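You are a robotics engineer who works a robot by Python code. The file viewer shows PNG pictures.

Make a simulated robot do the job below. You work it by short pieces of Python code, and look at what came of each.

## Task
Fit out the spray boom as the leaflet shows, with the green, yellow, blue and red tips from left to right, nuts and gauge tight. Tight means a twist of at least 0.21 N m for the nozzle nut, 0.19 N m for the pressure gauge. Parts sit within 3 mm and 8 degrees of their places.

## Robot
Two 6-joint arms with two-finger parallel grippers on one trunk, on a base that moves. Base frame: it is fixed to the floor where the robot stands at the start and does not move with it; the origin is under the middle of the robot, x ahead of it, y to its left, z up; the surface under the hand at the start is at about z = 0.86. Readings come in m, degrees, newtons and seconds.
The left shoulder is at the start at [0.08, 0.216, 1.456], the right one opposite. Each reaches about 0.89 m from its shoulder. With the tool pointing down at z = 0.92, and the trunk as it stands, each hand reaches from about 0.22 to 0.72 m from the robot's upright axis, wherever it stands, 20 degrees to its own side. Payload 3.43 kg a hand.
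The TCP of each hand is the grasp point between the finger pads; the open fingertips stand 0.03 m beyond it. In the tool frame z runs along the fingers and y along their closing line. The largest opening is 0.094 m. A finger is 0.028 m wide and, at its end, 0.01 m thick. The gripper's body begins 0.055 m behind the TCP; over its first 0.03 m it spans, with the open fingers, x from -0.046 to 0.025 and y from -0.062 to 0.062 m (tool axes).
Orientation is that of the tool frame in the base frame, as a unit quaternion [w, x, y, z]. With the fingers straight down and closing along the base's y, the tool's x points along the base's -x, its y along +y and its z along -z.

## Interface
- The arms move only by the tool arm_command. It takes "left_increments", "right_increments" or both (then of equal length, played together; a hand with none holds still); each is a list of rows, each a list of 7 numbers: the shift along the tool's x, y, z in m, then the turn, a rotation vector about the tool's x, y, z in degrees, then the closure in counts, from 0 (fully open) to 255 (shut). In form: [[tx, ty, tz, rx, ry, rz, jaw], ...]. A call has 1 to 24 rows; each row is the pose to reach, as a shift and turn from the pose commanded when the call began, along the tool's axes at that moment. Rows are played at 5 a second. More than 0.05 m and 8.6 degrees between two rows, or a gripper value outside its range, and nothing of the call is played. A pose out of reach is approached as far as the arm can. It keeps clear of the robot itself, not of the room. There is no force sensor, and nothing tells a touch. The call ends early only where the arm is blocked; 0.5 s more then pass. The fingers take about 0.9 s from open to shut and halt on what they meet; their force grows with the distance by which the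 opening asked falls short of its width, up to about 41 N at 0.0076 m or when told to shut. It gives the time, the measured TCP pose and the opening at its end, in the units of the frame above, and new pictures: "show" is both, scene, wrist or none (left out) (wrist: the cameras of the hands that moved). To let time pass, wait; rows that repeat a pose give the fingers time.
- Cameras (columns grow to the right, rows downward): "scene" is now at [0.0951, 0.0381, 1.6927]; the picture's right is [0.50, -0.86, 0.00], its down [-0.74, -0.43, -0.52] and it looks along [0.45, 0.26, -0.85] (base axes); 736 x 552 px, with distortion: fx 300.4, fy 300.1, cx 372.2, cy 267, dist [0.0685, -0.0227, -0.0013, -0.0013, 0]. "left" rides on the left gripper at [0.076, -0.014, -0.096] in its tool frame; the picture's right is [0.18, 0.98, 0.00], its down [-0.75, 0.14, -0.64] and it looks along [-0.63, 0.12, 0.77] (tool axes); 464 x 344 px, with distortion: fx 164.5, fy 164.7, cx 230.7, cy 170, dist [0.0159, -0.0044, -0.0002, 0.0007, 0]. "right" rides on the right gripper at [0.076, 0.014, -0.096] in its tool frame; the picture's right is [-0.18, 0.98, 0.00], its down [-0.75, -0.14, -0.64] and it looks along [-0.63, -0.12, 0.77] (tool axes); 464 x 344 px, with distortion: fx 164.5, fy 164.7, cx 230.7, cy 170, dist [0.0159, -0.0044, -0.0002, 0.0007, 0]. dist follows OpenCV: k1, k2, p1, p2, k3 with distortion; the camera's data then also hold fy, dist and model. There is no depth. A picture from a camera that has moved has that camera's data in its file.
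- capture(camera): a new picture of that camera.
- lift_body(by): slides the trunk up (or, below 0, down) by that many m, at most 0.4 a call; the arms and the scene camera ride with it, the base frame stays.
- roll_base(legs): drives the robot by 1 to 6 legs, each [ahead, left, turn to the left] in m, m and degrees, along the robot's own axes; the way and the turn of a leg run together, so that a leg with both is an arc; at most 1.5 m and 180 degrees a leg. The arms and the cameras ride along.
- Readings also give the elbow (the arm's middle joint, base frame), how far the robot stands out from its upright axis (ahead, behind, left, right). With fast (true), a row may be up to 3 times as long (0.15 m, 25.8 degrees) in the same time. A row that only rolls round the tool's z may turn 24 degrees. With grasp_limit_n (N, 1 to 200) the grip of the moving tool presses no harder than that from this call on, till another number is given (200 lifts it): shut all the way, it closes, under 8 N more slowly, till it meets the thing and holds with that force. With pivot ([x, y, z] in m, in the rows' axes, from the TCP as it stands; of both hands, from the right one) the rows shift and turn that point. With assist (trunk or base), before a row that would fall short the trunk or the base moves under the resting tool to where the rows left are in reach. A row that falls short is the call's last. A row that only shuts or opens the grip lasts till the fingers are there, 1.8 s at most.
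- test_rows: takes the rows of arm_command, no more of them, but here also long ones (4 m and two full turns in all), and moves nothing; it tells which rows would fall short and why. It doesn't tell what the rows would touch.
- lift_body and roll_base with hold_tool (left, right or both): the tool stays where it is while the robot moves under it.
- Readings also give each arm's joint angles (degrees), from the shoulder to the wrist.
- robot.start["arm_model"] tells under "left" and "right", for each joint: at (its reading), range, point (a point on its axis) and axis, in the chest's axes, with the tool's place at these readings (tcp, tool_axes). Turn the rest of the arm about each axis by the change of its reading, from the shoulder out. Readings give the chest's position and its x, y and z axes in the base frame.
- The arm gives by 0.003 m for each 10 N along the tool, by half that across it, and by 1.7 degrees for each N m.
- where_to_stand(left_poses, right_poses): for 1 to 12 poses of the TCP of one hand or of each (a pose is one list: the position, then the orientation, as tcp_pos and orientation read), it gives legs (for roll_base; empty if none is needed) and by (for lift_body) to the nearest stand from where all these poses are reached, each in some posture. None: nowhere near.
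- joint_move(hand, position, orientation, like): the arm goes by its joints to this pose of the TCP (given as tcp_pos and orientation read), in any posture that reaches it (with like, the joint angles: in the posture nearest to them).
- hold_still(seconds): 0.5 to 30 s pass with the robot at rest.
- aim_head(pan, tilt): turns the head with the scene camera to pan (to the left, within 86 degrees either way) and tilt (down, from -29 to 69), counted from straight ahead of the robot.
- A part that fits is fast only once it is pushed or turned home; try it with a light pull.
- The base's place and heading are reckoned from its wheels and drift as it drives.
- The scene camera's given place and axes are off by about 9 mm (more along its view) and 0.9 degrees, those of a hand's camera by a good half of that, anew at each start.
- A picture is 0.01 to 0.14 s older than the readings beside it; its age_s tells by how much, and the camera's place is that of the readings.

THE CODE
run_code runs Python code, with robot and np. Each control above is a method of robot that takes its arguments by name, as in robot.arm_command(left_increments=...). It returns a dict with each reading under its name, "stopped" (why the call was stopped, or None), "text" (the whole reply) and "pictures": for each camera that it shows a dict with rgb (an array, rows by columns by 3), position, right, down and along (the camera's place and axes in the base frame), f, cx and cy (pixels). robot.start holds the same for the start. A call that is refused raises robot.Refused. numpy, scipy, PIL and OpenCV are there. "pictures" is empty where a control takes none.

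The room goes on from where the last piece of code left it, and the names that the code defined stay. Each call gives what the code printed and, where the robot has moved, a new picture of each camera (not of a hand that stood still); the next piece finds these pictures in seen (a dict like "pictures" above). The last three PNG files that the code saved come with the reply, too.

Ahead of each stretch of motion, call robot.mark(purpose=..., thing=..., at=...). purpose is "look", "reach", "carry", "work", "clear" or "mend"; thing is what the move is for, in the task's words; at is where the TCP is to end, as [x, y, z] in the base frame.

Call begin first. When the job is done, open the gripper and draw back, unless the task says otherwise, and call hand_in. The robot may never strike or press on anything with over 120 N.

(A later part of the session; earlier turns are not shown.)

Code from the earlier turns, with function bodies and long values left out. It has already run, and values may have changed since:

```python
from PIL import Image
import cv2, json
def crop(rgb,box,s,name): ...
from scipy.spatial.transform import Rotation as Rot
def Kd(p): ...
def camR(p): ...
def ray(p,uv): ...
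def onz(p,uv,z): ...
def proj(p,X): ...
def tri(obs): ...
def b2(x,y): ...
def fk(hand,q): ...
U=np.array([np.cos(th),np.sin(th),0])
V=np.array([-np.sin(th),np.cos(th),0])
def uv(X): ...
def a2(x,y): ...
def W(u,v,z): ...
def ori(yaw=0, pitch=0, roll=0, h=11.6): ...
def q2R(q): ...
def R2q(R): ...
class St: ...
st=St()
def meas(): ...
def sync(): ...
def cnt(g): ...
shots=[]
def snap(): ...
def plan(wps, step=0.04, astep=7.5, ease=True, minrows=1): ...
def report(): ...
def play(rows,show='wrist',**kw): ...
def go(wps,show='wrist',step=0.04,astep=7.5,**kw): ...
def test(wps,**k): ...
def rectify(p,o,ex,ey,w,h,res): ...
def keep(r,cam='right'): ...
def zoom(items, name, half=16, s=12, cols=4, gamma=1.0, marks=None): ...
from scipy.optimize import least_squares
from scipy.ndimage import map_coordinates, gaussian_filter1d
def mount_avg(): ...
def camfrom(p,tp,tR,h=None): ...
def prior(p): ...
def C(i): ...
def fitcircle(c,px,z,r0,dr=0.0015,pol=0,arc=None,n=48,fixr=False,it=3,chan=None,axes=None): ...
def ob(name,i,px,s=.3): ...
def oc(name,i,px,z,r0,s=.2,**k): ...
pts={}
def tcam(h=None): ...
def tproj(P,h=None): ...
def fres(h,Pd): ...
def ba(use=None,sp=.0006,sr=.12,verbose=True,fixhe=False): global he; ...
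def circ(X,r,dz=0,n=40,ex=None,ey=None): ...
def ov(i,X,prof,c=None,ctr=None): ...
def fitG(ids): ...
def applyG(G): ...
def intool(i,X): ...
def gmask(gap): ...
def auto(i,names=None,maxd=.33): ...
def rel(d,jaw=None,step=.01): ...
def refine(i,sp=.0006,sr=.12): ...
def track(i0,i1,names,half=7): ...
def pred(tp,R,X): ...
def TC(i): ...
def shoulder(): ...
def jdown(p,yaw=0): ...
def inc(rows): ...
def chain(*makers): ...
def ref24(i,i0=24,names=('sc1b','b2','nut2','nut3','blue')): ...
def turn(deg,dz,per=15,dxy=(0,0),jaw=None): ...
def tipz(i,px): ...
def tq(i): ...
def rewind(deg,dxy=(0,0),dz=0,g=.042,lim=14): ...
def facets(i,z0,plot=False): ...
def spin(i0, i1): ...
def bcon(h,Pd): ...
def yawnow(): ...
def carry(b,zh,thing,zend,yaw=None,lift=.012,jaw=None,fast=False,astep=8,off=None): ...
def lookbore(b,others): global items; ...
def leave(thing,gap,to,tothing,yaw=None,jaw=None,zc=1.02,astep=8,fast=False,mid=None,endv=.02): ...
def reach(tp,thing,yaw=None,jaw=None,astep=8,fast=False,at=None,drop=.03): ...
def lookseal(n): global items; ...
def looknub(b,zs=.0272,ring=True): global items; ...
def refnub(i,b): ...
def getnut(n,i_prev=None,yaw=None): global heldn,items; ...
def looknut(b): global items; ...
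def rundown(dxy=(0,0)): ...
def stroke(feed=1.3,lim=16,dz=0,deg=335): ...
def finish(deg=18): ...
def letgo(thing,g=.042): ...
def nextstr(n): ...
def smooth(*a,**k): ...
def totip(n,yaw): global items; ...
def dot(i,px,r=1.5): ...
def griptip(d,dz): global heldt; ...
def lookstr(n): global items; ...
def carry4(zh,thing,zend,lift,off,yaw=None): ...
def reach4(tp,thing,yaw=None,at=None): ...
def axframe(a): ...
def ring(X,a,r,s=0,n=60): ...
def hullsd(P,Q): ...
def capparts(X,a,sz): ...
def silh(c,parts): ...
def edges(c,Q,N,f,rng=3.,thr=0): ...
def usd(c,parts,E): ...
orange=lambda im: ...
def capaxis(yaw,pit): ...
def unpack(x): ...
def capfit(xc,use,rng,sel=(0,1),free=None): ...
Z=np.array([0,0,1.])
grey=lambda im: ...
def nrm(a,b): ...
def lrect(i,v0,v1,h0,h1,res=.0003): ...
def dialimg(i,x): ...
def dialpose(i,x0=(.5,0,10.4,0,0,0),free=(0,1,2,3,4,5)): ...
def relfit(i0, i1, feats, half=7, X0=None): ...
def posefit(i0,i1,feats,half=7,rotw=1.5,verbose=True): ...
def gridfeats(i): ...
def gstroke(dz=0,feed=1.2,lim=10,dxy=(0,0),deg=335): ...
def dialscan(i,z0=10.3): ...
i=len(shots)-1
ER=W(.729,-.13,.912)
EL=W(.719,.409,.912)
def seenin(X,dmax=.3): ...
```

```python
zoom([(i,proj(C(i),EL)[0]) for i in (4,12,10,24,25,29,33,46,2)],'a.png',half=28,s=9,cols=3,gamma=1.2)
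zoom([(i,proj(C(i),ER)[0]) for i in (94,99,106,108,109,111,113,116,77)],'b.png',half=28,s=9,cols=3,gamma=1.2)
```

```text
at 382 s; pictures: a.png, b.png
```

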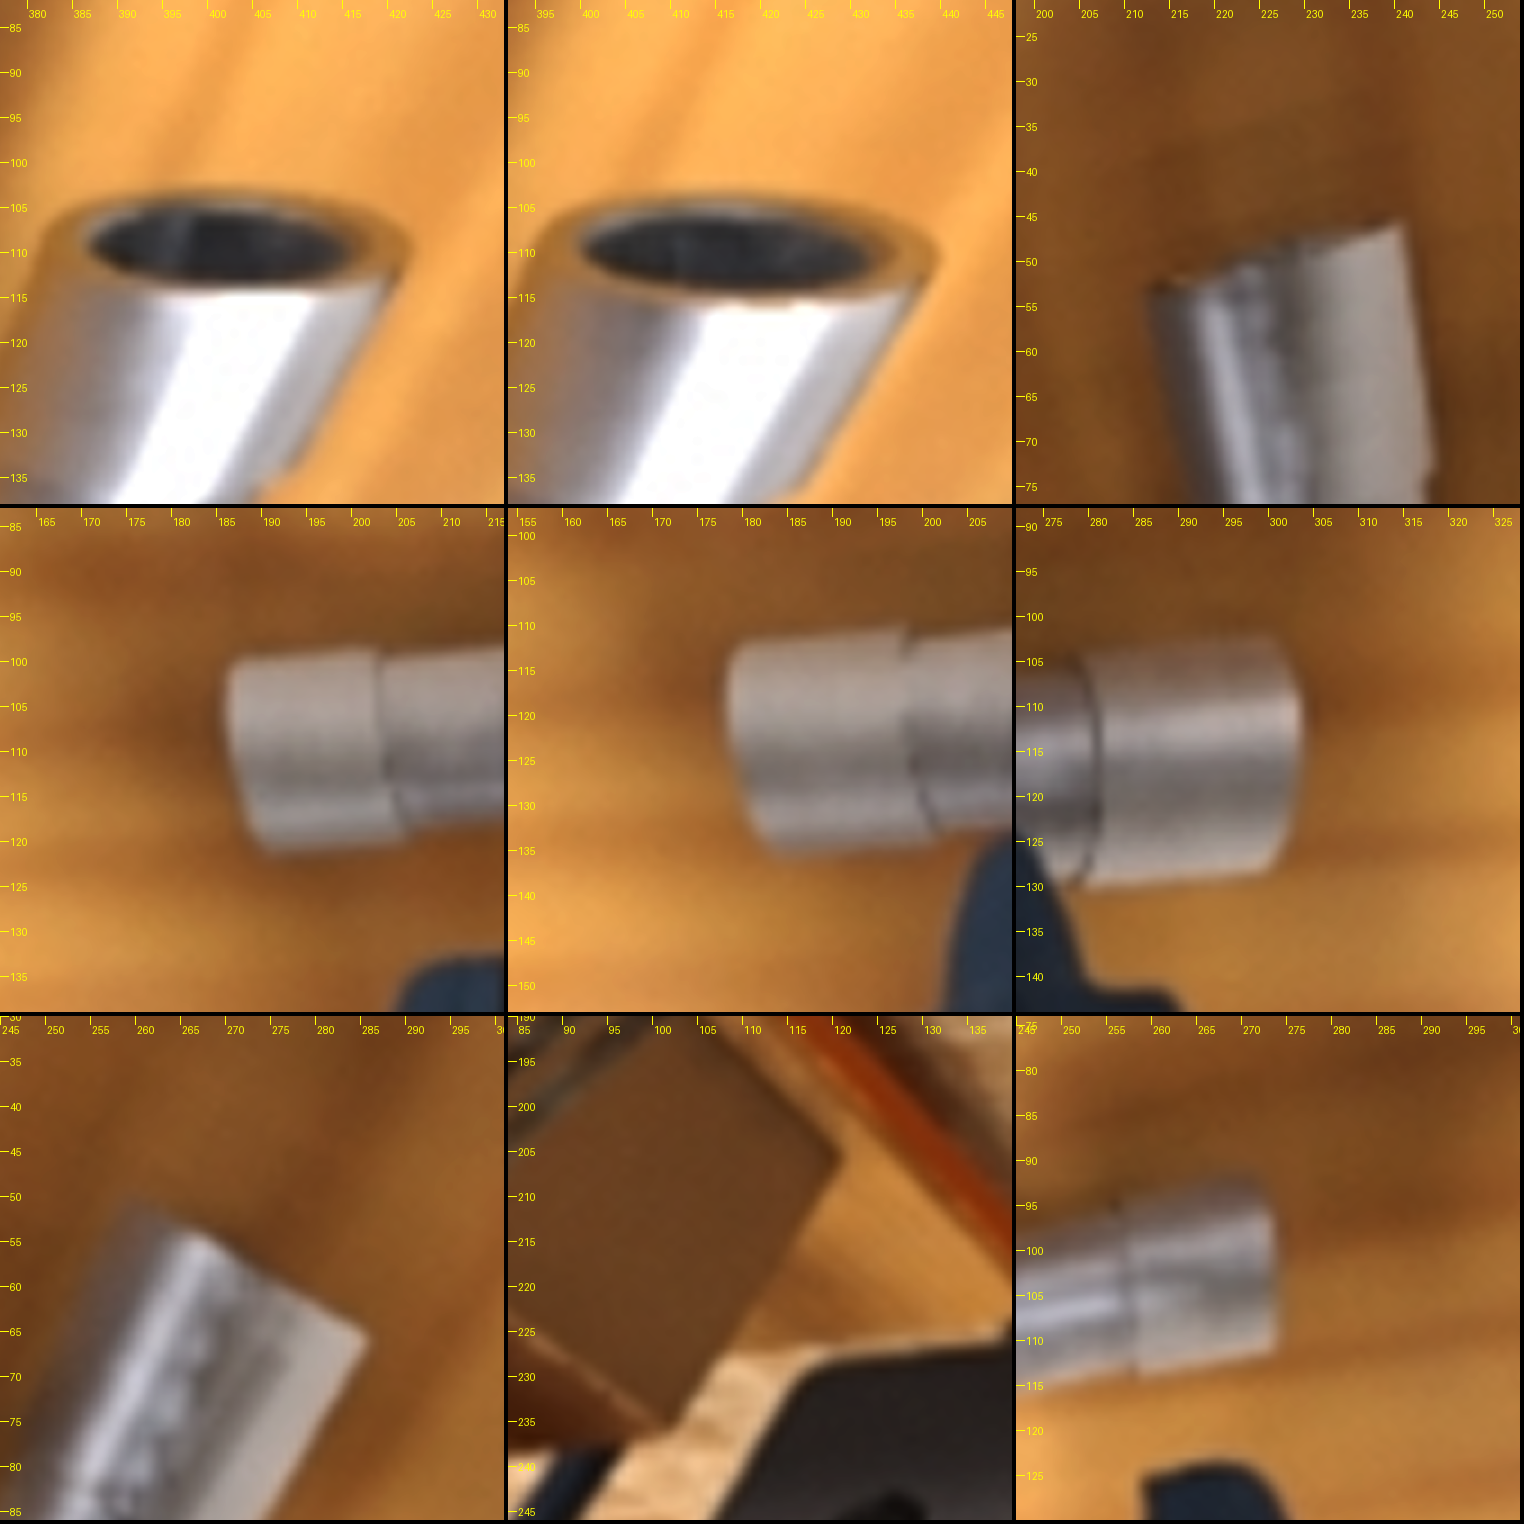

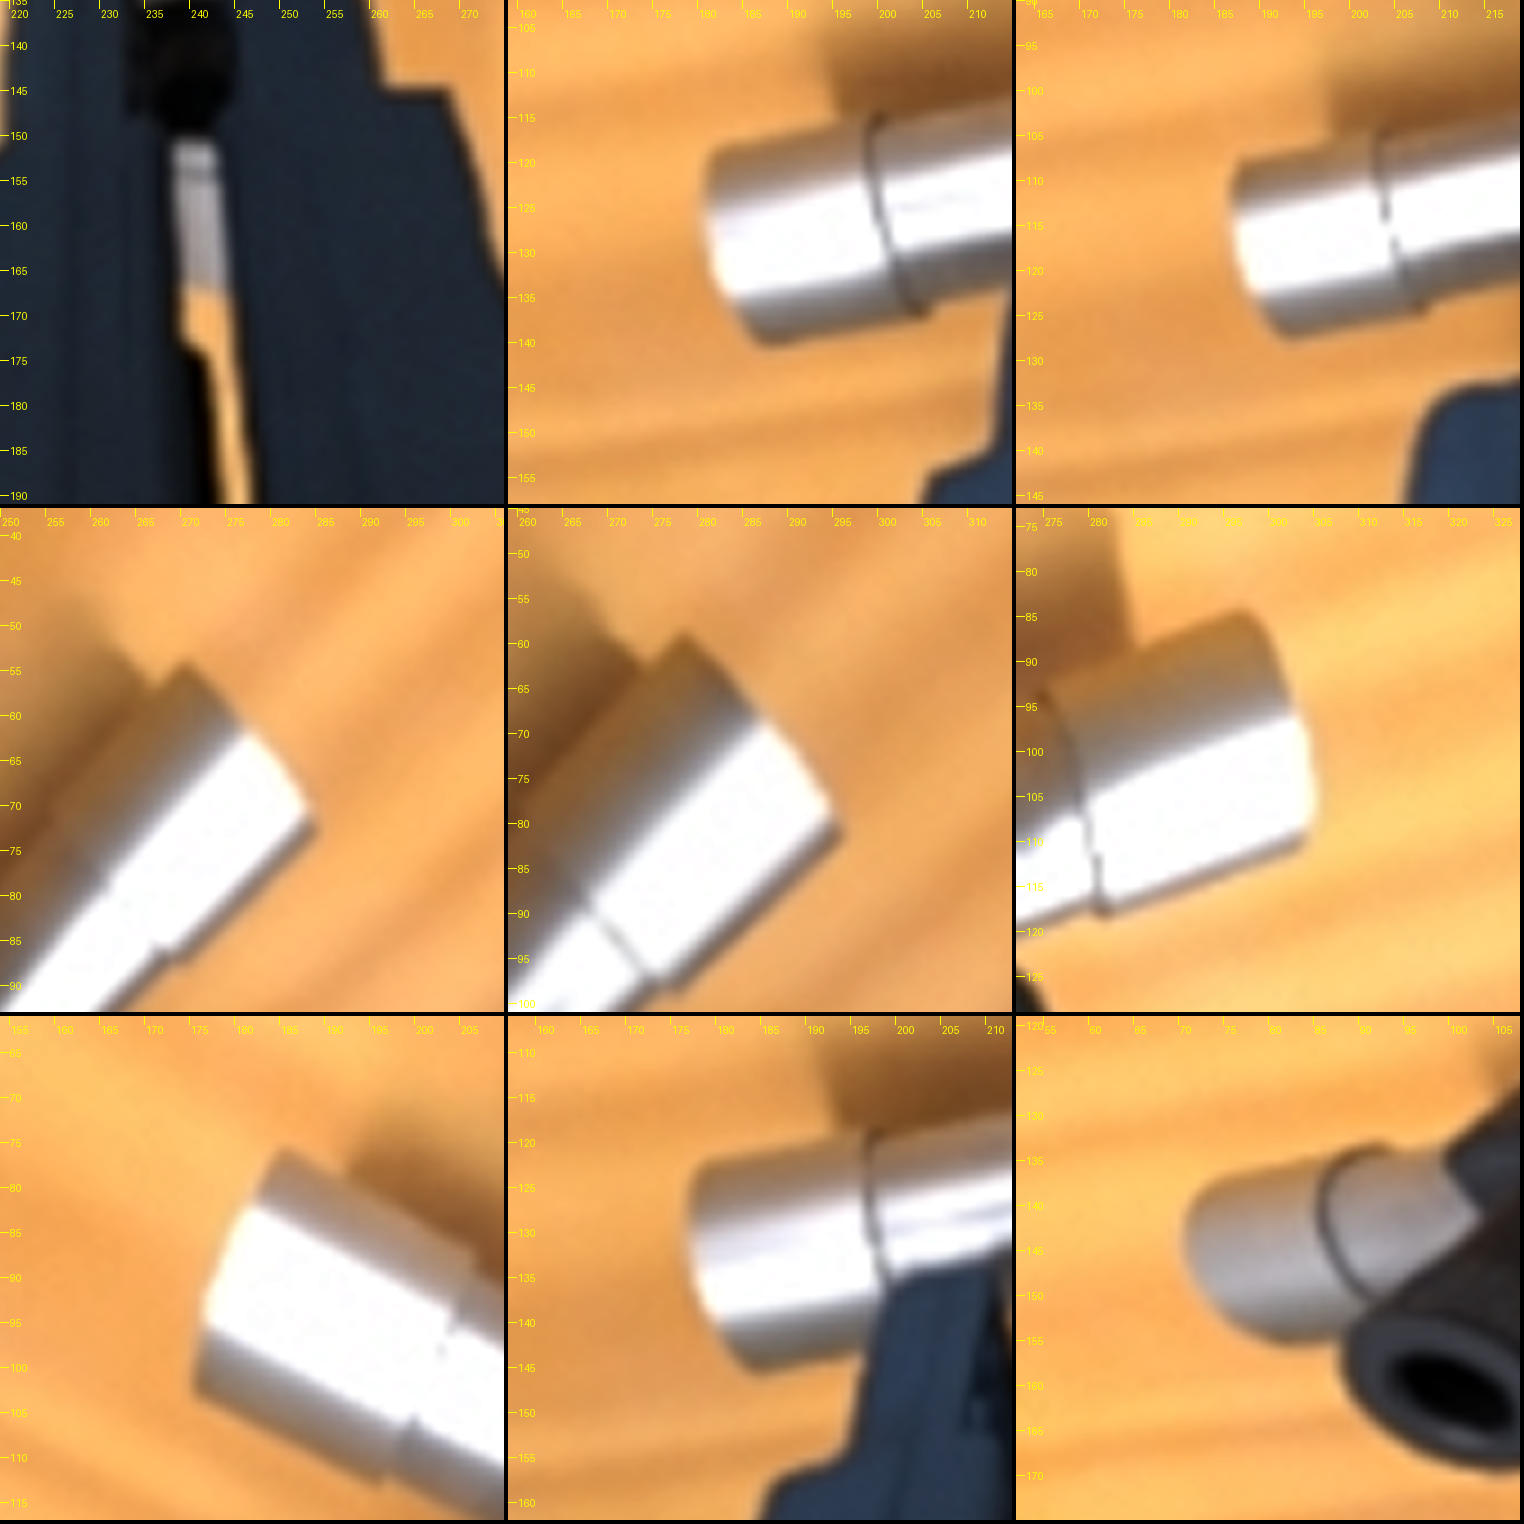

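```python
AX=(pts['b1']-pts['b4'])*[1,1,0];AX/=np.linalg.norm(AX);AU=np.cross(AX,Z);print(uv(AX),uv(AU),np.degrees(np.arctan2(-AX@U,AX@V)))
def edges2(c,Q,N,rng=1.5,thr=8):
    img=c['rgb'].astype(float);t=np.linspace(-rng,rng,int(rng*10)+1)
    S=Q[:,None,:]+N[:,None,:]*t[None,:,None]
    # red channel only: wood is brighter in red than the metal's flanks
    v=np.stack([map_coordinates(img[...,k],[S[...,1].ravel(),S[...,0].ravel()],order=3,mode='nearest').reshape(len(Q),-1) for k in range(3)],-1)
    g=np.linalg.norm(gaussian_filter1d(v,2.0,axis=1,order=1,mode='nearest'),axis=2)/(t[1]-t[0]);j=g[:,1:-1].argmax(1)+1;ii=np.arange(len(Q))
    a,b,cc=g[ii,j-1],g[ii,j],g[ii,j+1];off=np.clip(.5*(a-cc)/(a-2*b+cc-1e-9),-1,1)
    E=Q+N*(t[j]+off*(t[1]-t[0]))[:,None]
    inner=np.stack([map_coordinates(img[...,k],[(Q-N*2)[:,1],(Q-N*2)[:,0]],order=1,mode='nearest') for k in range(3)],-1)
    ok=(b>thr)&(E[:,0]>2)&(E[:,0]<461)&(E[:,1]>2)&(E[:,1]<341)&(j>1)&(j<len(t)-2)&(inner.min(1)<235)
    return E[ok]
def sleeve(E,sg,R,L): return [np.vstack([ring(E,AX,R,0),ring(E,AX,R,-sg*L)])]
def slvfit(x0,sg,use,rngs=(3,2,1.5,1.5)):
    x=np.array(x0,float)
    for rng in rngs:
        dat=[]
        for i in use:
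            c=C(i);E0=W(*x[:3]*1e-3);Q,N,_=silh(c,sleeve(E0,sg,x[3]*1e-3,.018))
            far=proj(c,ring(E0,AX,x[3]*1e-3,-sg*.018,n=200));ok=np.min(np.linalg.norm(Q[:,None]-far[None],axis=2),1)>1.2
            mk=cv2.dilate(gmask(shots[i]['gap']),np.ones((5,5),np.uint8));ok&=mk[np.clip(Q[:,1].astype(int),0,343),np.clip(Q[:,0].astype(int),0,463)]==0
            dat.append((i,c,edges2(c,Q[ok],N[ok],rng)))
        f=lambda x:np.concatenate([usd(c,sleeve(W(*x[:3]*1e-3),sg,x[3]*1e-3,.022),E) for i,c,E in dat if len(E)])
        s=least_squares(f,x,loss='cauchy',f_scale=.4);x=s.x
    print(x.round(2),np.median(np.abs(s.fun)))
    return x,dat
xl,dl=slvfit([718.3,409,914,12.5],1,[2,4,12,7,9,10,15,24,25,28,29,33,36,58])
xr,dr=slvfit([729.4,-130,914,12.5],-1,[76,78,97,98,99,100,104,106,108,109,110,111,113,114,116])
EL=W(*xl[:3]*1e-3);ER=W(*xr[:3]*1e-3)
print('off axis',(EL-pts['b1'])@AU*1e3,(ER-pts['b4'])@AU*1e3,'along',(EL-pts['b1'])@AX*1e3,(ER-pts['b4'])@AX*1e3)
def slov(i,E,sg,R,Ed=None):
    c=C(i);o=[(silh(c,sleeve(E,sg,R,.02))[0][::2],(0,255,0)),(proj(c,ring(E,AX,.009,n=30)),(255,0,255))]
    if Ed is not None: o.append((Ed,(0,0,255)))
    return (i,proj(c,E-sg*AX*.008)[0],o)
zoom([slov(i,EL,1,xl[3]*1e-3,E) for i,c,E in dl if i in (4,12,10,24,29,58)],'a.png',half=28,s=9,cols=3)
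zoom([slov(i,ER,-1,xr[3]*1e-3,E) for i,c,E in dr if i in (76,99,106,108,111,113)],'b.png',half=28,s=9,cols=3)
```

```text
[-0.0208  0.9998 -0.    ] [ 0.9998  0.0208 -0.    ] 1.1939211982547018
[718.6  408.62 909.43  12.46] 0.30857809229954114
[ 730.02 -131.06  908.86   12.24] 0.2859548544091979
off axis 0.34549971634805765 0.5196608510141234 along 59.56006707925261 -61.08535413744442
at 382 s; pictures: a.png, b.png
```

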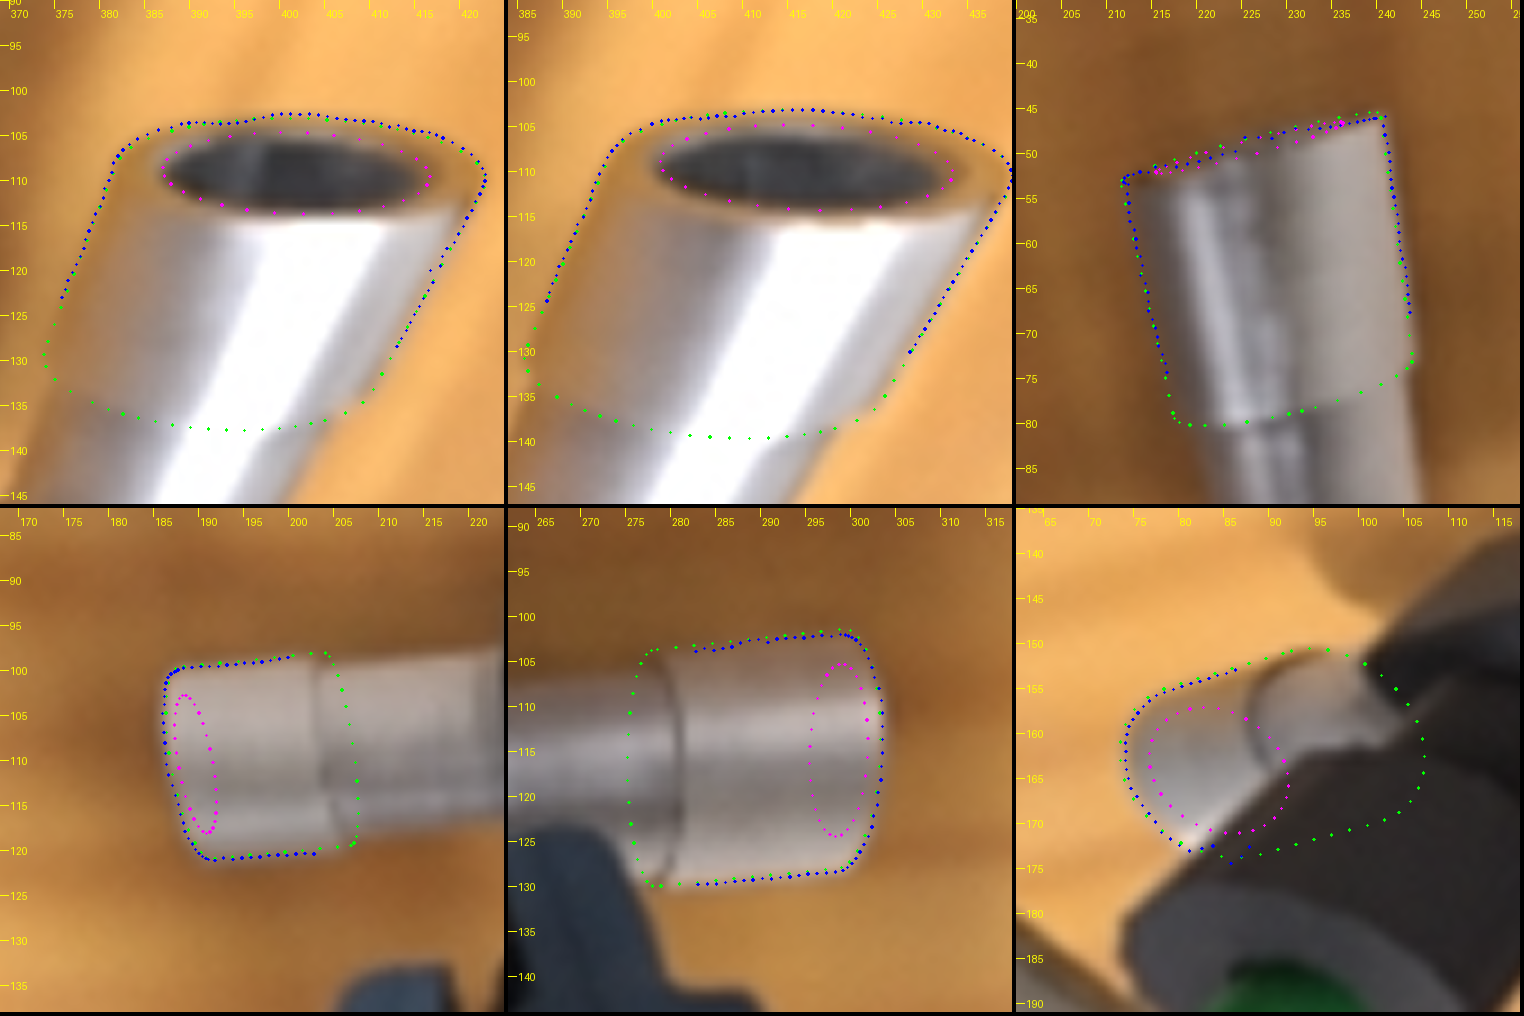

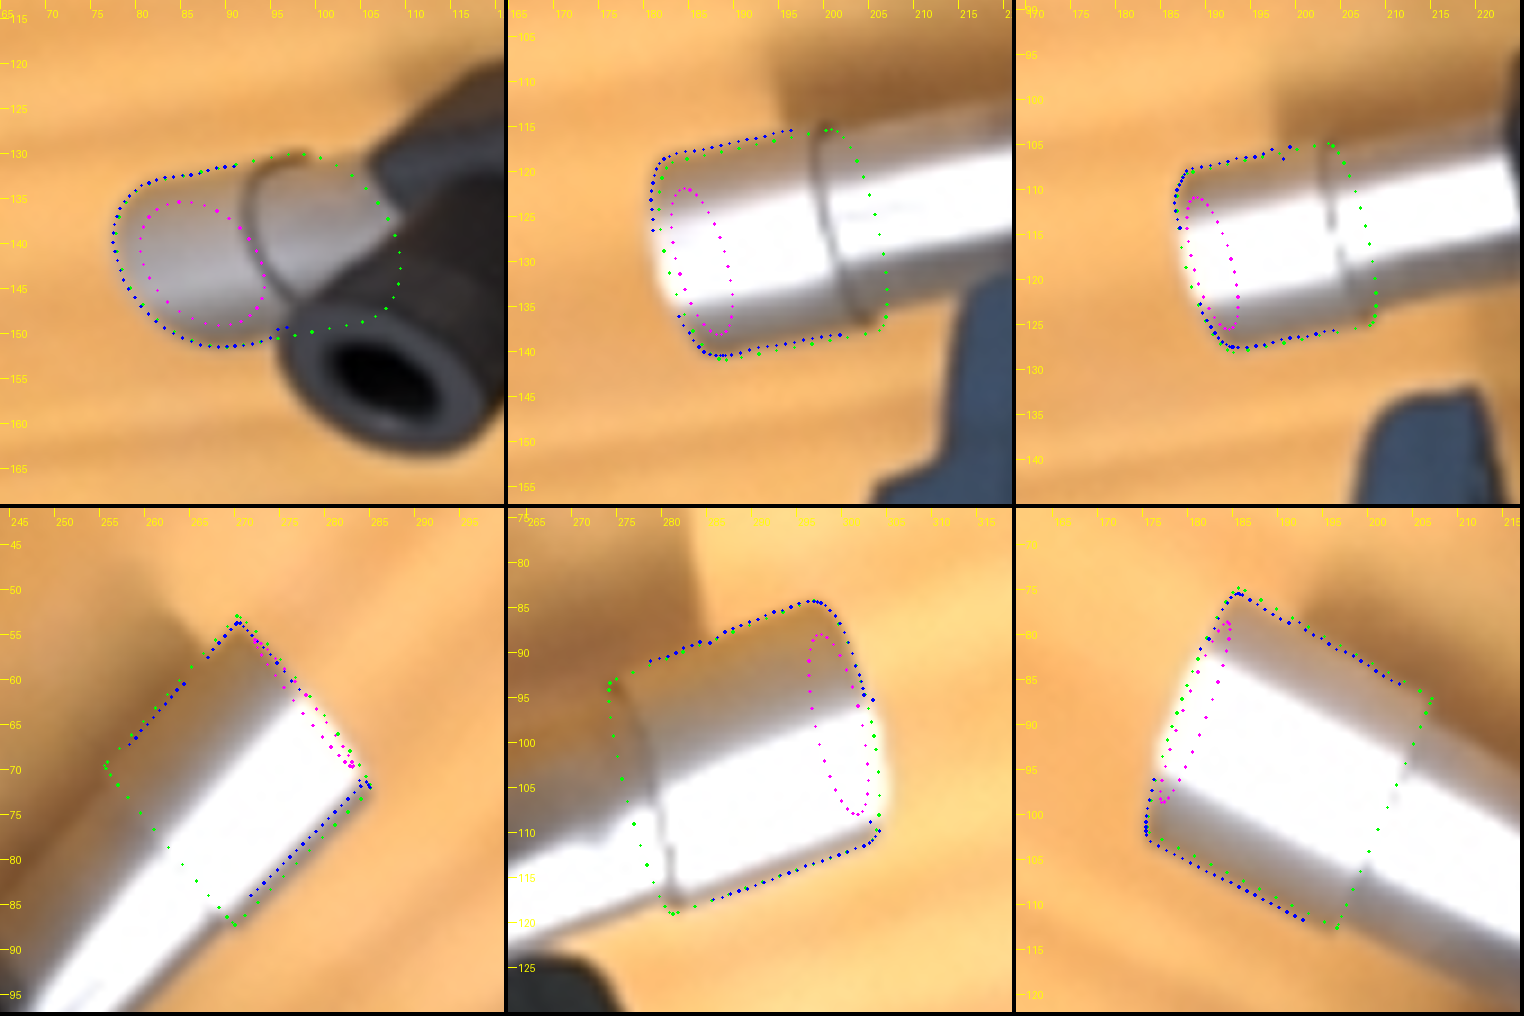

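```python
x0=np.array([530,-71.2,885.3,181.2,0, 530.6,-148.4,885.3,1.2,0, 14,15.5,8.6,26,1.0])
use=[50,51,79,107,117,94,109]
x=x0.copy()
for rng in (3,2,1.5):
    x,dat,e=capfit(x,use,rng,free=[0,1,2,3,5,6,7,8,10,11,12,13]);print(x.round(1),e)
xc=x
its=[]
for i in (117,107,50):
    c=C(i);o=[]
    for k,(X,a,sz) in enumerate(unpack(xc)):
        o.append((silh(c,capparts(X,a,sz))[0][::2],(0,255,0)));o.append((proj(c,ring(X,a,sz[0],sz[1],n=40)),(255,0,255)));o.append((proj(c,ring(X,a,sz[0]-.001,0,n=40)),(0,255,255)))
    its.append((i,proj(c,W(.53,-.11,.887))[0],o))
zoom(its[:2],'a.png',half=95,s=5,cols=3)
```

```text
[ 530.   -70.9  885.9  181.3    0.   530.6 -148.7  885.3    1.     0.    13.7   15.5    8.4   26.6    1. ] 0.37192481057508076
[ 530.   -70.9  885.8  181.1    0.   530.6 -148.7  885.3    0.8    0.    13.7   15.6    8.5   26.5    1. ] 0.3788312010397712
[ 530.   -70.9  885.9  181.3    0.   530.6 -148.7  885.3    0.9    0.    13.7   15.6    8.5   26.5    1. ] 0.317843782031332
at 382 s; pictures: a.png
```

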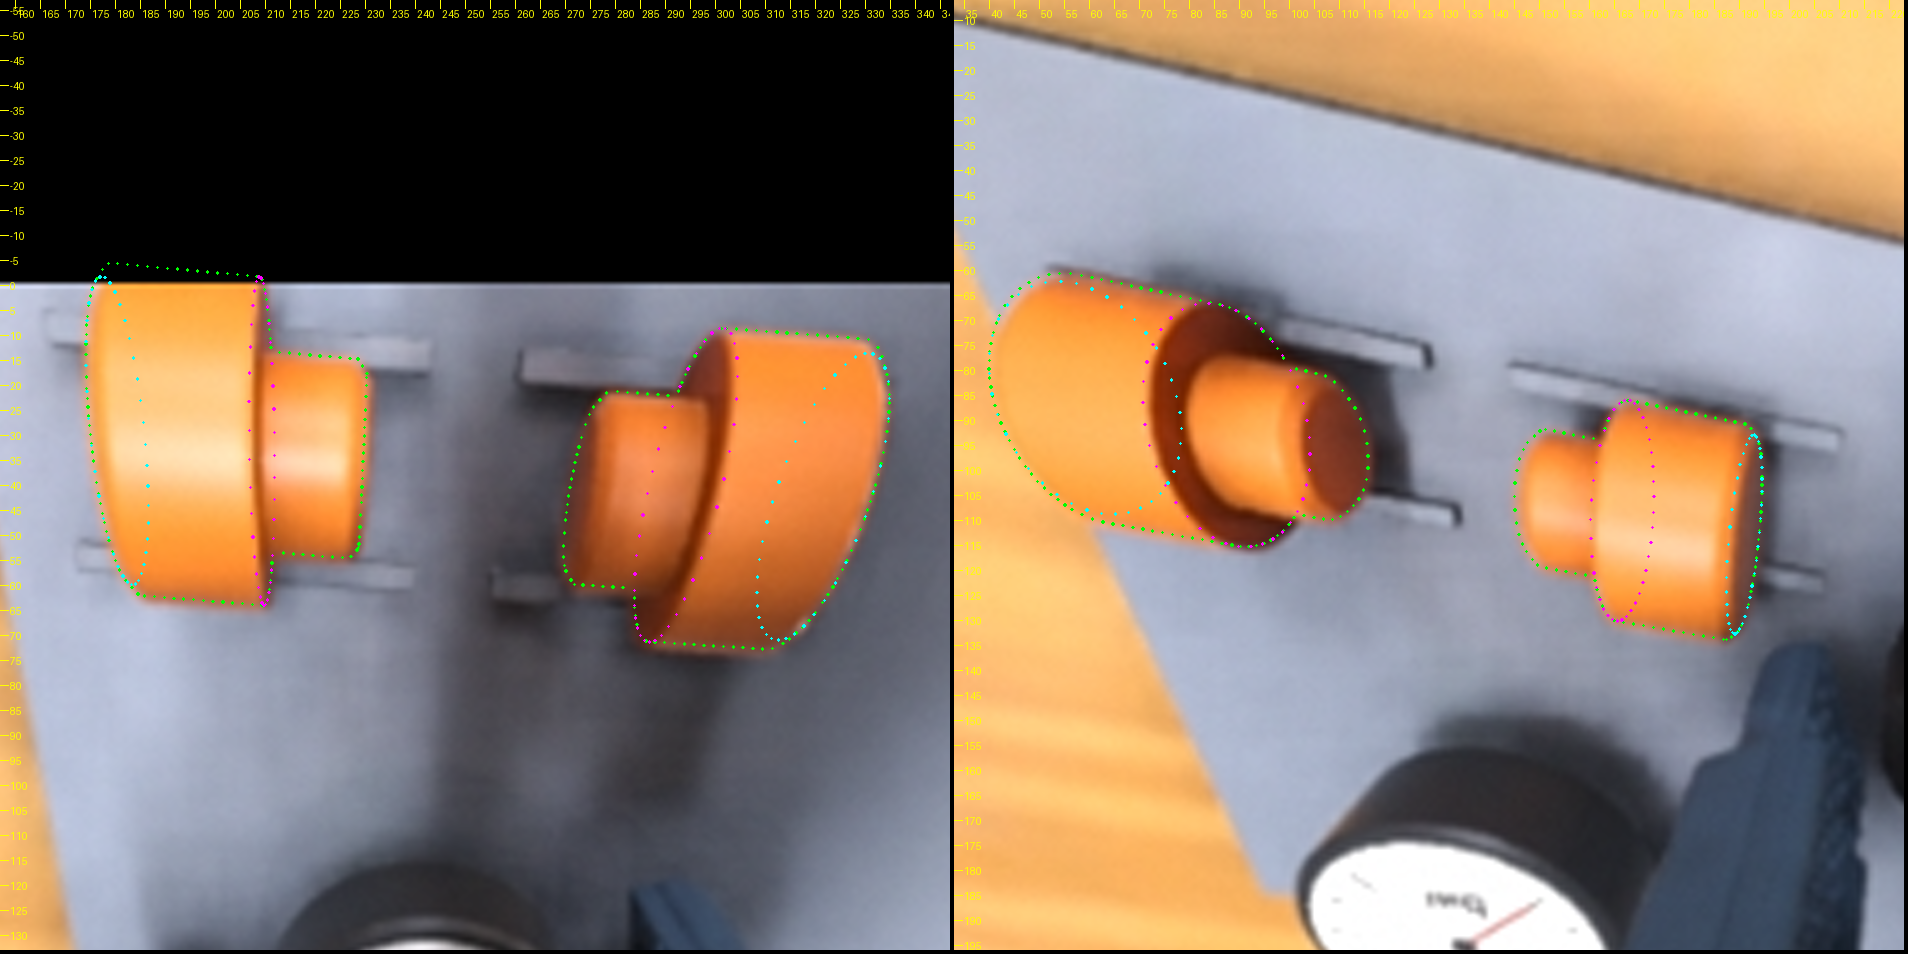

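```python
i=0;g_=shots[i]['gap'];print(g_)
xs=np.arange(-.03,.03,.0001);zs=np.arange(-.03,.04,.0001)
ims=[]
for sgn in (1,-1):
    G_=np.stack(np.broadcast_arrays(xs[None,:],sgn*g_/2+0*xs[None,:],zs[:,None]),-1)
    m=proj(TC(i),G_.reshape(-1,3)).reshape(len(zs),len(xs),2).astype(np.float32)
    im=cv2.remap(shots[i]['rgb'],m[...,0],m[...,1],cv2.INTER_CUBIC);im=(255*(im/255.)**.45).astype(np.uint8)
    for x in (-.014,0,.014): im[::6,int((x+.03)/.0001)]=(255,255,0)
    for z in (0,.01,.02,.03): im[int((z+.03)/.0001),::6]=(255,0,0)
    ims.append(im)
Image.fromarray(np.hstack(ims)).save('d.png')
```

```text
0.0941
at 382 s; pictures: d.png
```

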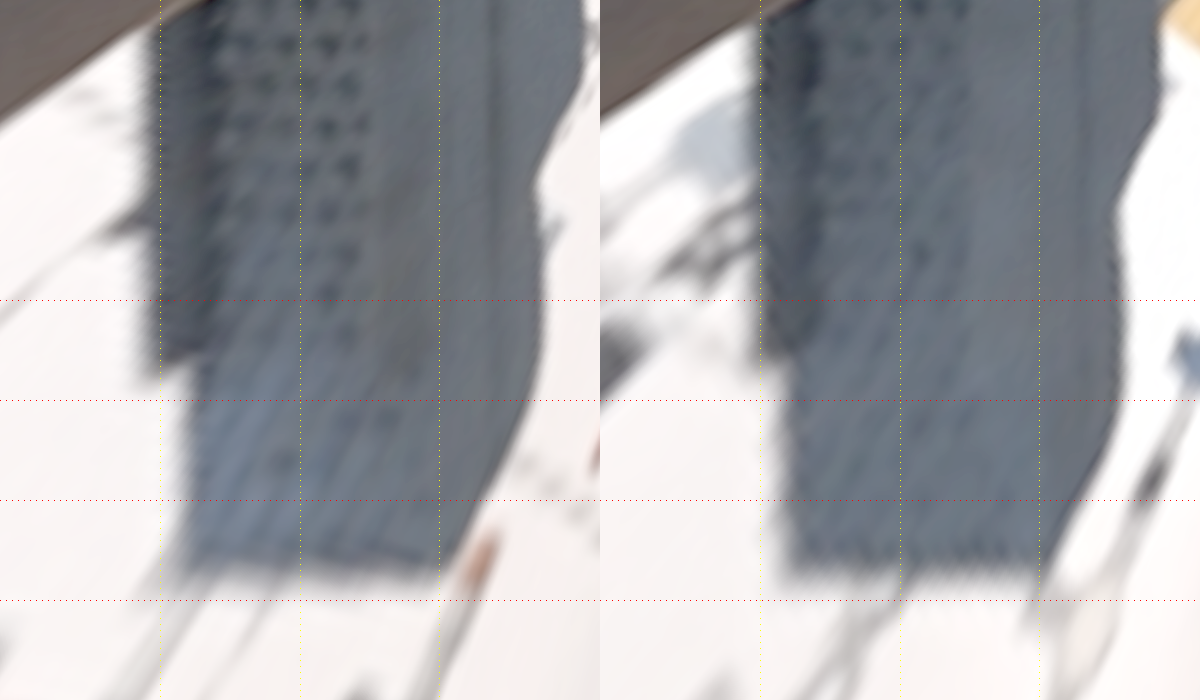

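```python
CL=W(.5300,-.0709,.8855);CR=W(.5306,-.1487,.8853);SZ=(.0138,.0157,.0085,.0265,.001)
yL=-90+1.19;yR=90+1.19
tp=CL-AX*.006+Z*.019+W(0,.0003,-.0003)
p0=st.p.copy();y0=yawnow()
robot.mark(purpose='clear',thing='pressure gauge',at=(p0+st.R@np.array([.045,0,-.003])).tolist())
r1=plan([rel([16,0,-1],step=.016),rel([45,0,-3],step=.03)])
def second(): 
    rows=smooth([W(.63,.095,.988),W(.56,-.015,.962),tp+W(.002,.006,.035),tp+[0,0,.014],tp],step=.038,yaw=(y0,yL),jaw=cnt(.042),astep=12)
    return rows[:-1]+[((rows[-2][0]*.3+rows[-1][0]*.7),)+rows[-1][1:],rows[-1]]
rows=chain(lambda:r1,second)
for r_ in rows: print(uv(r_[0]).round(4),round(.094*(1-r_[2]/255),4),round(np.degrees(np.arctan2(-r_[1][:,0]@V,-r_[1][:,0]@U)),1),np.round(jdown(r_[0])[0],1))
assert max(jdown(r_[0])[0] for r_ in rows)<114
robot.mark(purpose='reach',thing='end cap',at=tp.tolist())
play(rows,fast=True)
i=len(shots)-1
def captool(i,x0,free=(0,1,2),rngs=(3,2,1.5),show=True,thr=5):
    c=TC(i);x=np.array(x0,float);free=list(free)
    def P_(x):
        a=np.array([-1,np.radians(x[3]),np.radians(x[4])]);return capparts(x[:3]*1e-3,a/np.linalg.norm(a),SZ)
    for rng in rngs:
        Q,N,_=silh(c,P_(x));E,b,ok=edges(c,Q,N,orange,rng,thr=thr)
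        if shots[i]['gap']<.03:
            # leave out the flanks that the fingers hide
            Xe=np.array([onz(c,e,x[2]*1e-3) for e in E]);E=E[np.abs(Xe[:,1])<.0125]
        def f(y):
            xx=x.copy();xx[free]=y;return usd(c,P_(xx),E)
        s=least_squares(f,x[free]+1e-3,loss='cauchy',f_scale=.4,jac=lambda y:np.stack([(f(y+e)-f(y-e))/.1 for e in np.eye(len(free))*.05],1));x[free]=s.x
    print('cap in tool',x.round(2),len(E),round(np.median(np.abs(s.fun)),2))
    return x,(i,(240,150),[(silh(c,P_(x))[0][::2],(0,255,0)),(E,(0,0,255))])
Xt=intool(i,CL)*1e3;print(Xt)
x_,o=captool(i,[*Xt,0,0],free=(0,1));x_,o=captool(i,[*Xt,0,0],free=(0,1,2));zoom([o],'a.png',half=45,s=10)
```

```text
[0.7163 0.1387 0.9912] 0.059 8.0 105.4
[0.7084 0.1376 0.9917] 0.059 8.0 106.2
[0.6797 0.1336 0.9937] 0.059 8.0 109.1
[0.6667 0.1253 0.9927] 0.0578 3.1 110.0
[0.6484 0.1121 0.9908] 0.056 -4.1 110.9
[0.6287 0.0935 0.9878] 0.0538 -13.2 111.5
[0.6098 0.0692 0.9832] 0.0512 -23.5 111.5
[0.5912 0.0405 0.9769] 0.0485 -34.7 111.0
[0.5738 0.0101 0.9692] 0.0457 -46.1 110.0
[ 0.5576 -0.0193  0.9607] 0.043 -57.3 108.6
[ 0.5415 -0.0502  0.9518] 0.042 -67.6 107.1
[ 0.5323 -0.0701  0.9399] 0.042 -76.7 104.9
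[ 0.5301 -0.0766  0.9192] 0.042 -83.9 101.2
[ 0.5301 -0.0766  0.9087] 0.042 -88.8 99.4
[ 0.5301 -0.0766  0.9042] 0.042 -88.8 98.6
t 385.0 stop None uvz [ 0.5287 -0.0779  0.9042] err mm [-1.4 -1.3  0. ] rot [ 0.14  0.18 -0.03] gap 0.0421 q [33.6, 4.7, 0.0, 93.9, 0.1, -98.9, 55.1] chest 1.4565
shot 130
[ 6.9138  1.1225 18.475 ]
cap in tool [ 6.46  0.81 18.47  0.    0.  ] 127 0.34
cap in tool [ 5.88  0.89 19.35  0.    0.  ] 127 0.38
at 385 s; pictures: scene, right, a.png
```

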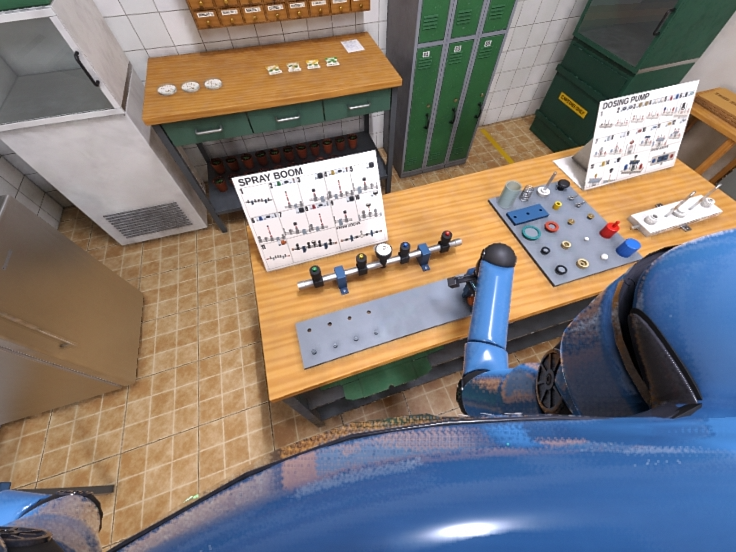

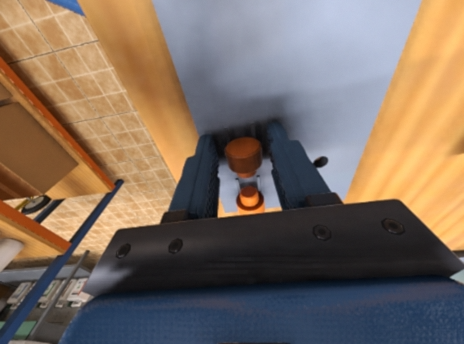

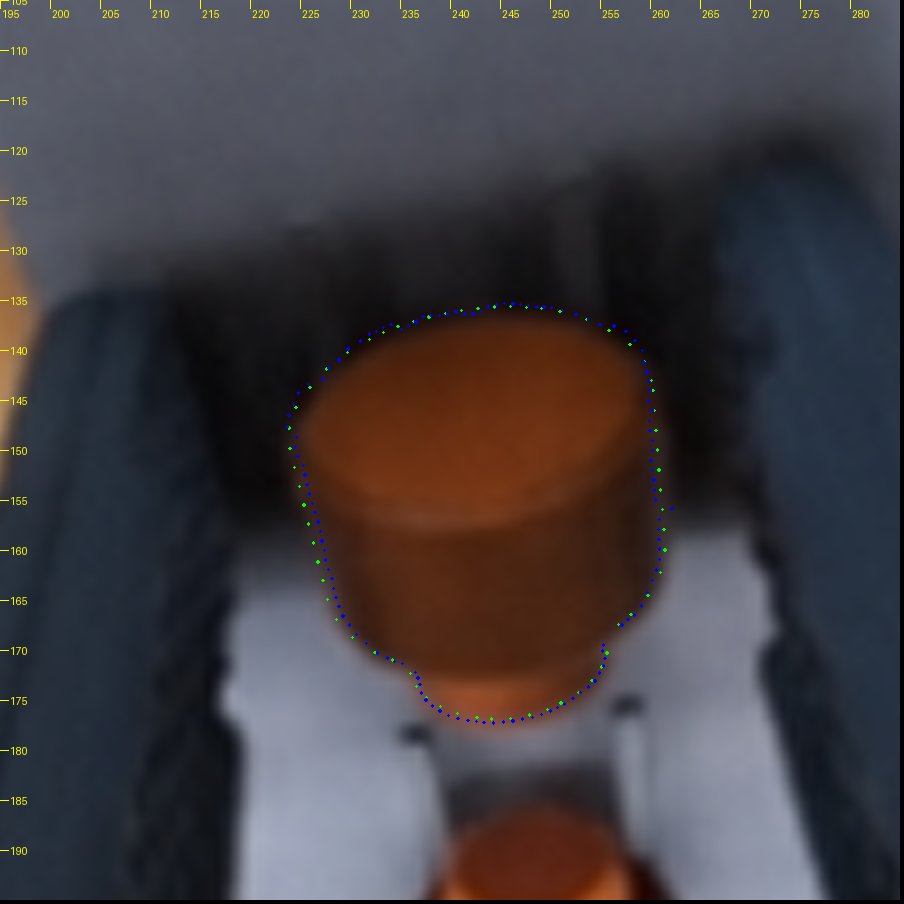

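```python
def tilted(y,t): return Rot.from_rotvec(-AX*np.radians(t)).as_matrix()@ori(y)
go([rel([.3,.8,0]),(None,None,255)],grasp_limit_n=41,show=None)
HC=np.array([.0061,0,.0187])            # the cap's back face in the tool frame
RL=tilted(yL,12)
def tcp_for(E,sg,gap,R): return E+sg*AX*(SZ[3]+gap)-R@HC
tp=tcp_for(EL,1,.009,RL)+W(.0003,0,-.0003)
robot.mark(purpose='carry',thing='end cap',at=tcp_for(EL,1,-.0105,RL).tolist())
p0=st.p.copy()
def second():
    rows=smooth([p0+W(.004,.02,.036),W(.575,.12,.95),W(.625,.33,.948),W(.672,.437,.938),tp+AX*.008-AU*.008+Z*.002,tp],step=.06)
    n=len(rows);rows=[(p,tilted(yL,12*np.clip((k+1)/n*1.3-.1,0,1)),j) for k,(p,R,j) in enumerate(rows)]
    return rows+[rows[-1]]
rows=chain(lambda:plan([(p0+[0,0,.012],None,None,.012)]),second)
for r_ in rows: print(uv(r_[0]).round(4))
print(robot.test_rows(right_increments=inc(rows)[:24])['text'][:400])
assert len(rows)<=24
play(rows,fast=True)
i=len(shots)-1
x_,o=captool(i,[*HC*1e3,0,0],free=(0,1));print('mouth in tool',intool(i,EL)*1e3)
o[2].append((proj(C(i),ring(EL,AX,.0124,n=50)),(255,0,0)));o[2].append((proj(C(i),ring(EL,AX,.009,n=40)),(255,0,255)))
zoom([(i,(243,170),o[2]),(i,(243,170))],'a.png',half=42,s=10,gamma=.7)
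```

```text
t 386.2 stop None uvz [ 0.5294 -0.077   0.9044] err mm [-1.5 -0.7  0.2] rot [ 0.14  0.18 -0.12] gap 0.0263 q [33.5, 4.9, 0.0, 93.8, 0.1, -98.9, 55.1] chest 1.4565
[ 0.5309 -0.0763  0.9162]
[ 0.5339 -0.0614  0.9375]
[ 0.5396 -0.0341  0.9433]
[0.5488 0.007  0.9469]
[0.5609 0.0593 0.9492]
[0.5742 0.1164 0.95  ]
[0.5872 0.1733 0.9499]
[0.6005 0.2313 0.9494]
[0.6142 0.288  0.9487]
[0.6282 0.3415 0.9477]
[0.6467 0.3942 0.9444]
[0.6665 0.4308 0.9395]
[0.6935 0.4456 0.9325]
[0.7144 0.4379 0.9274]
[0.7144 0.4379 0.9274]
every row is in reach
t 390.4 stop None uvz [0.7137 0.4381 0.9267] err mm [-0.7  0.2 -0.7] rot [0.22 0.13 0.23] gap 0.0263 q [-33.0, 34.6, 0.0, 52.8, -6.2, -77.3, 122.7] chest 1.4565
shot 131
cap in tool [ 5.01 -1.26 18.7   0.    0.  ] 84 0.41
mouth in tool [-29.334    0.5657  17.9194]
at 390 s; pictures: scene, right, a.png
```

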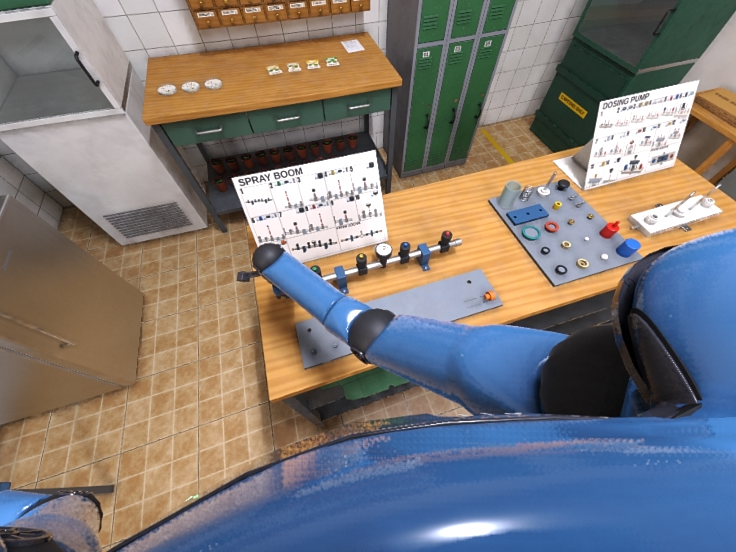

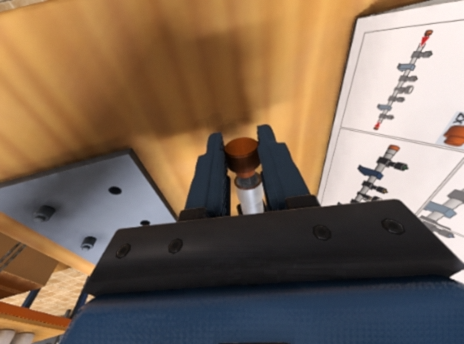

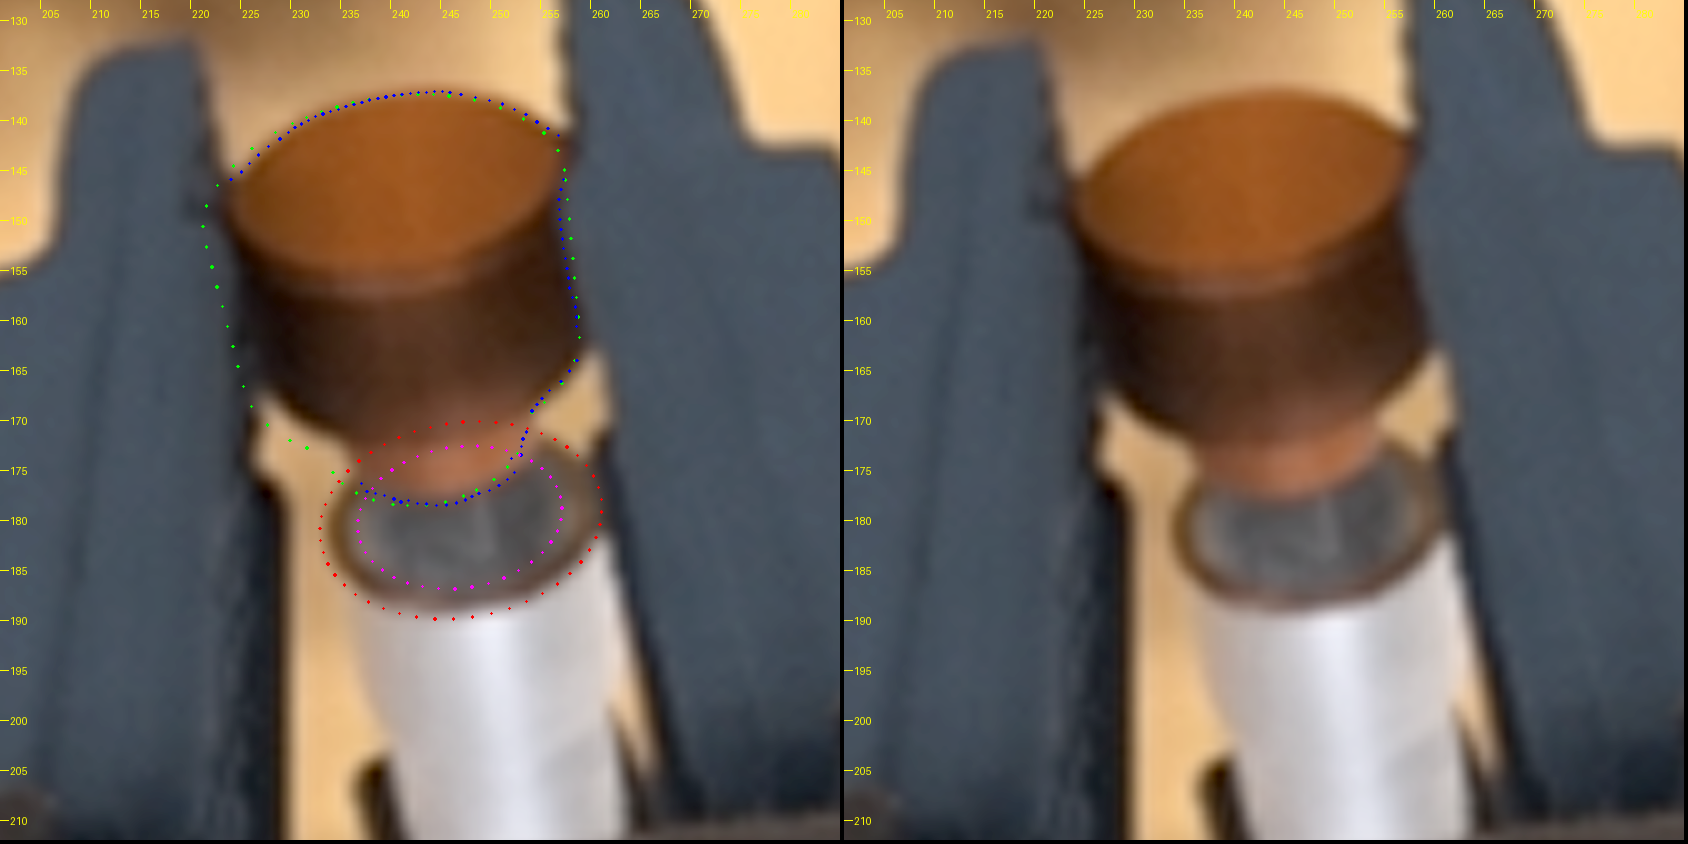

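```python
robot.mark(purpose='work',thing='end cap',at=tcp_for(EL,1,-.0105,RL).tolist())
go([rel([-6,.7,-.3],step=.006),rel([-14,.7,-.3],step=.0027)])
def capview(i,E,extra=()):
    print('mouth in tool',(intool(i,E)*1e3).round(2),' lag in tool',(shots[i]['cR'].T@(prior(shots[i])[0]-shots[i]['cp'])*1e3).round(2))
    zoom([(i,(243,165),[(proj(C(i),ring(E,AX,.0124,n=40)),(255,0,0))]),(i,(243,165))]+list(extra),'a.png',half=36,s=8,gamma=.7)
i=len(shots)-1;capview(i,EL,[(131,(243,165))])
```

```text
t 391.7 stop None uvz [0.7148 0.4235 0.9283] err mm [-0.6 -0.4  0.4] rot [0.22 0.13 0.23] gap 0.0263 q [-31.7, 33.1, 0.0, 55.6, -5.9, -78.5, 121.2] chest 1.4566
shot 132
mouth in tool [-15.66  -0.73  18.86]  lag in tool [ 0.2  -0.09 -0.27]
at 392 s; pictures: scene, right, a.png
```

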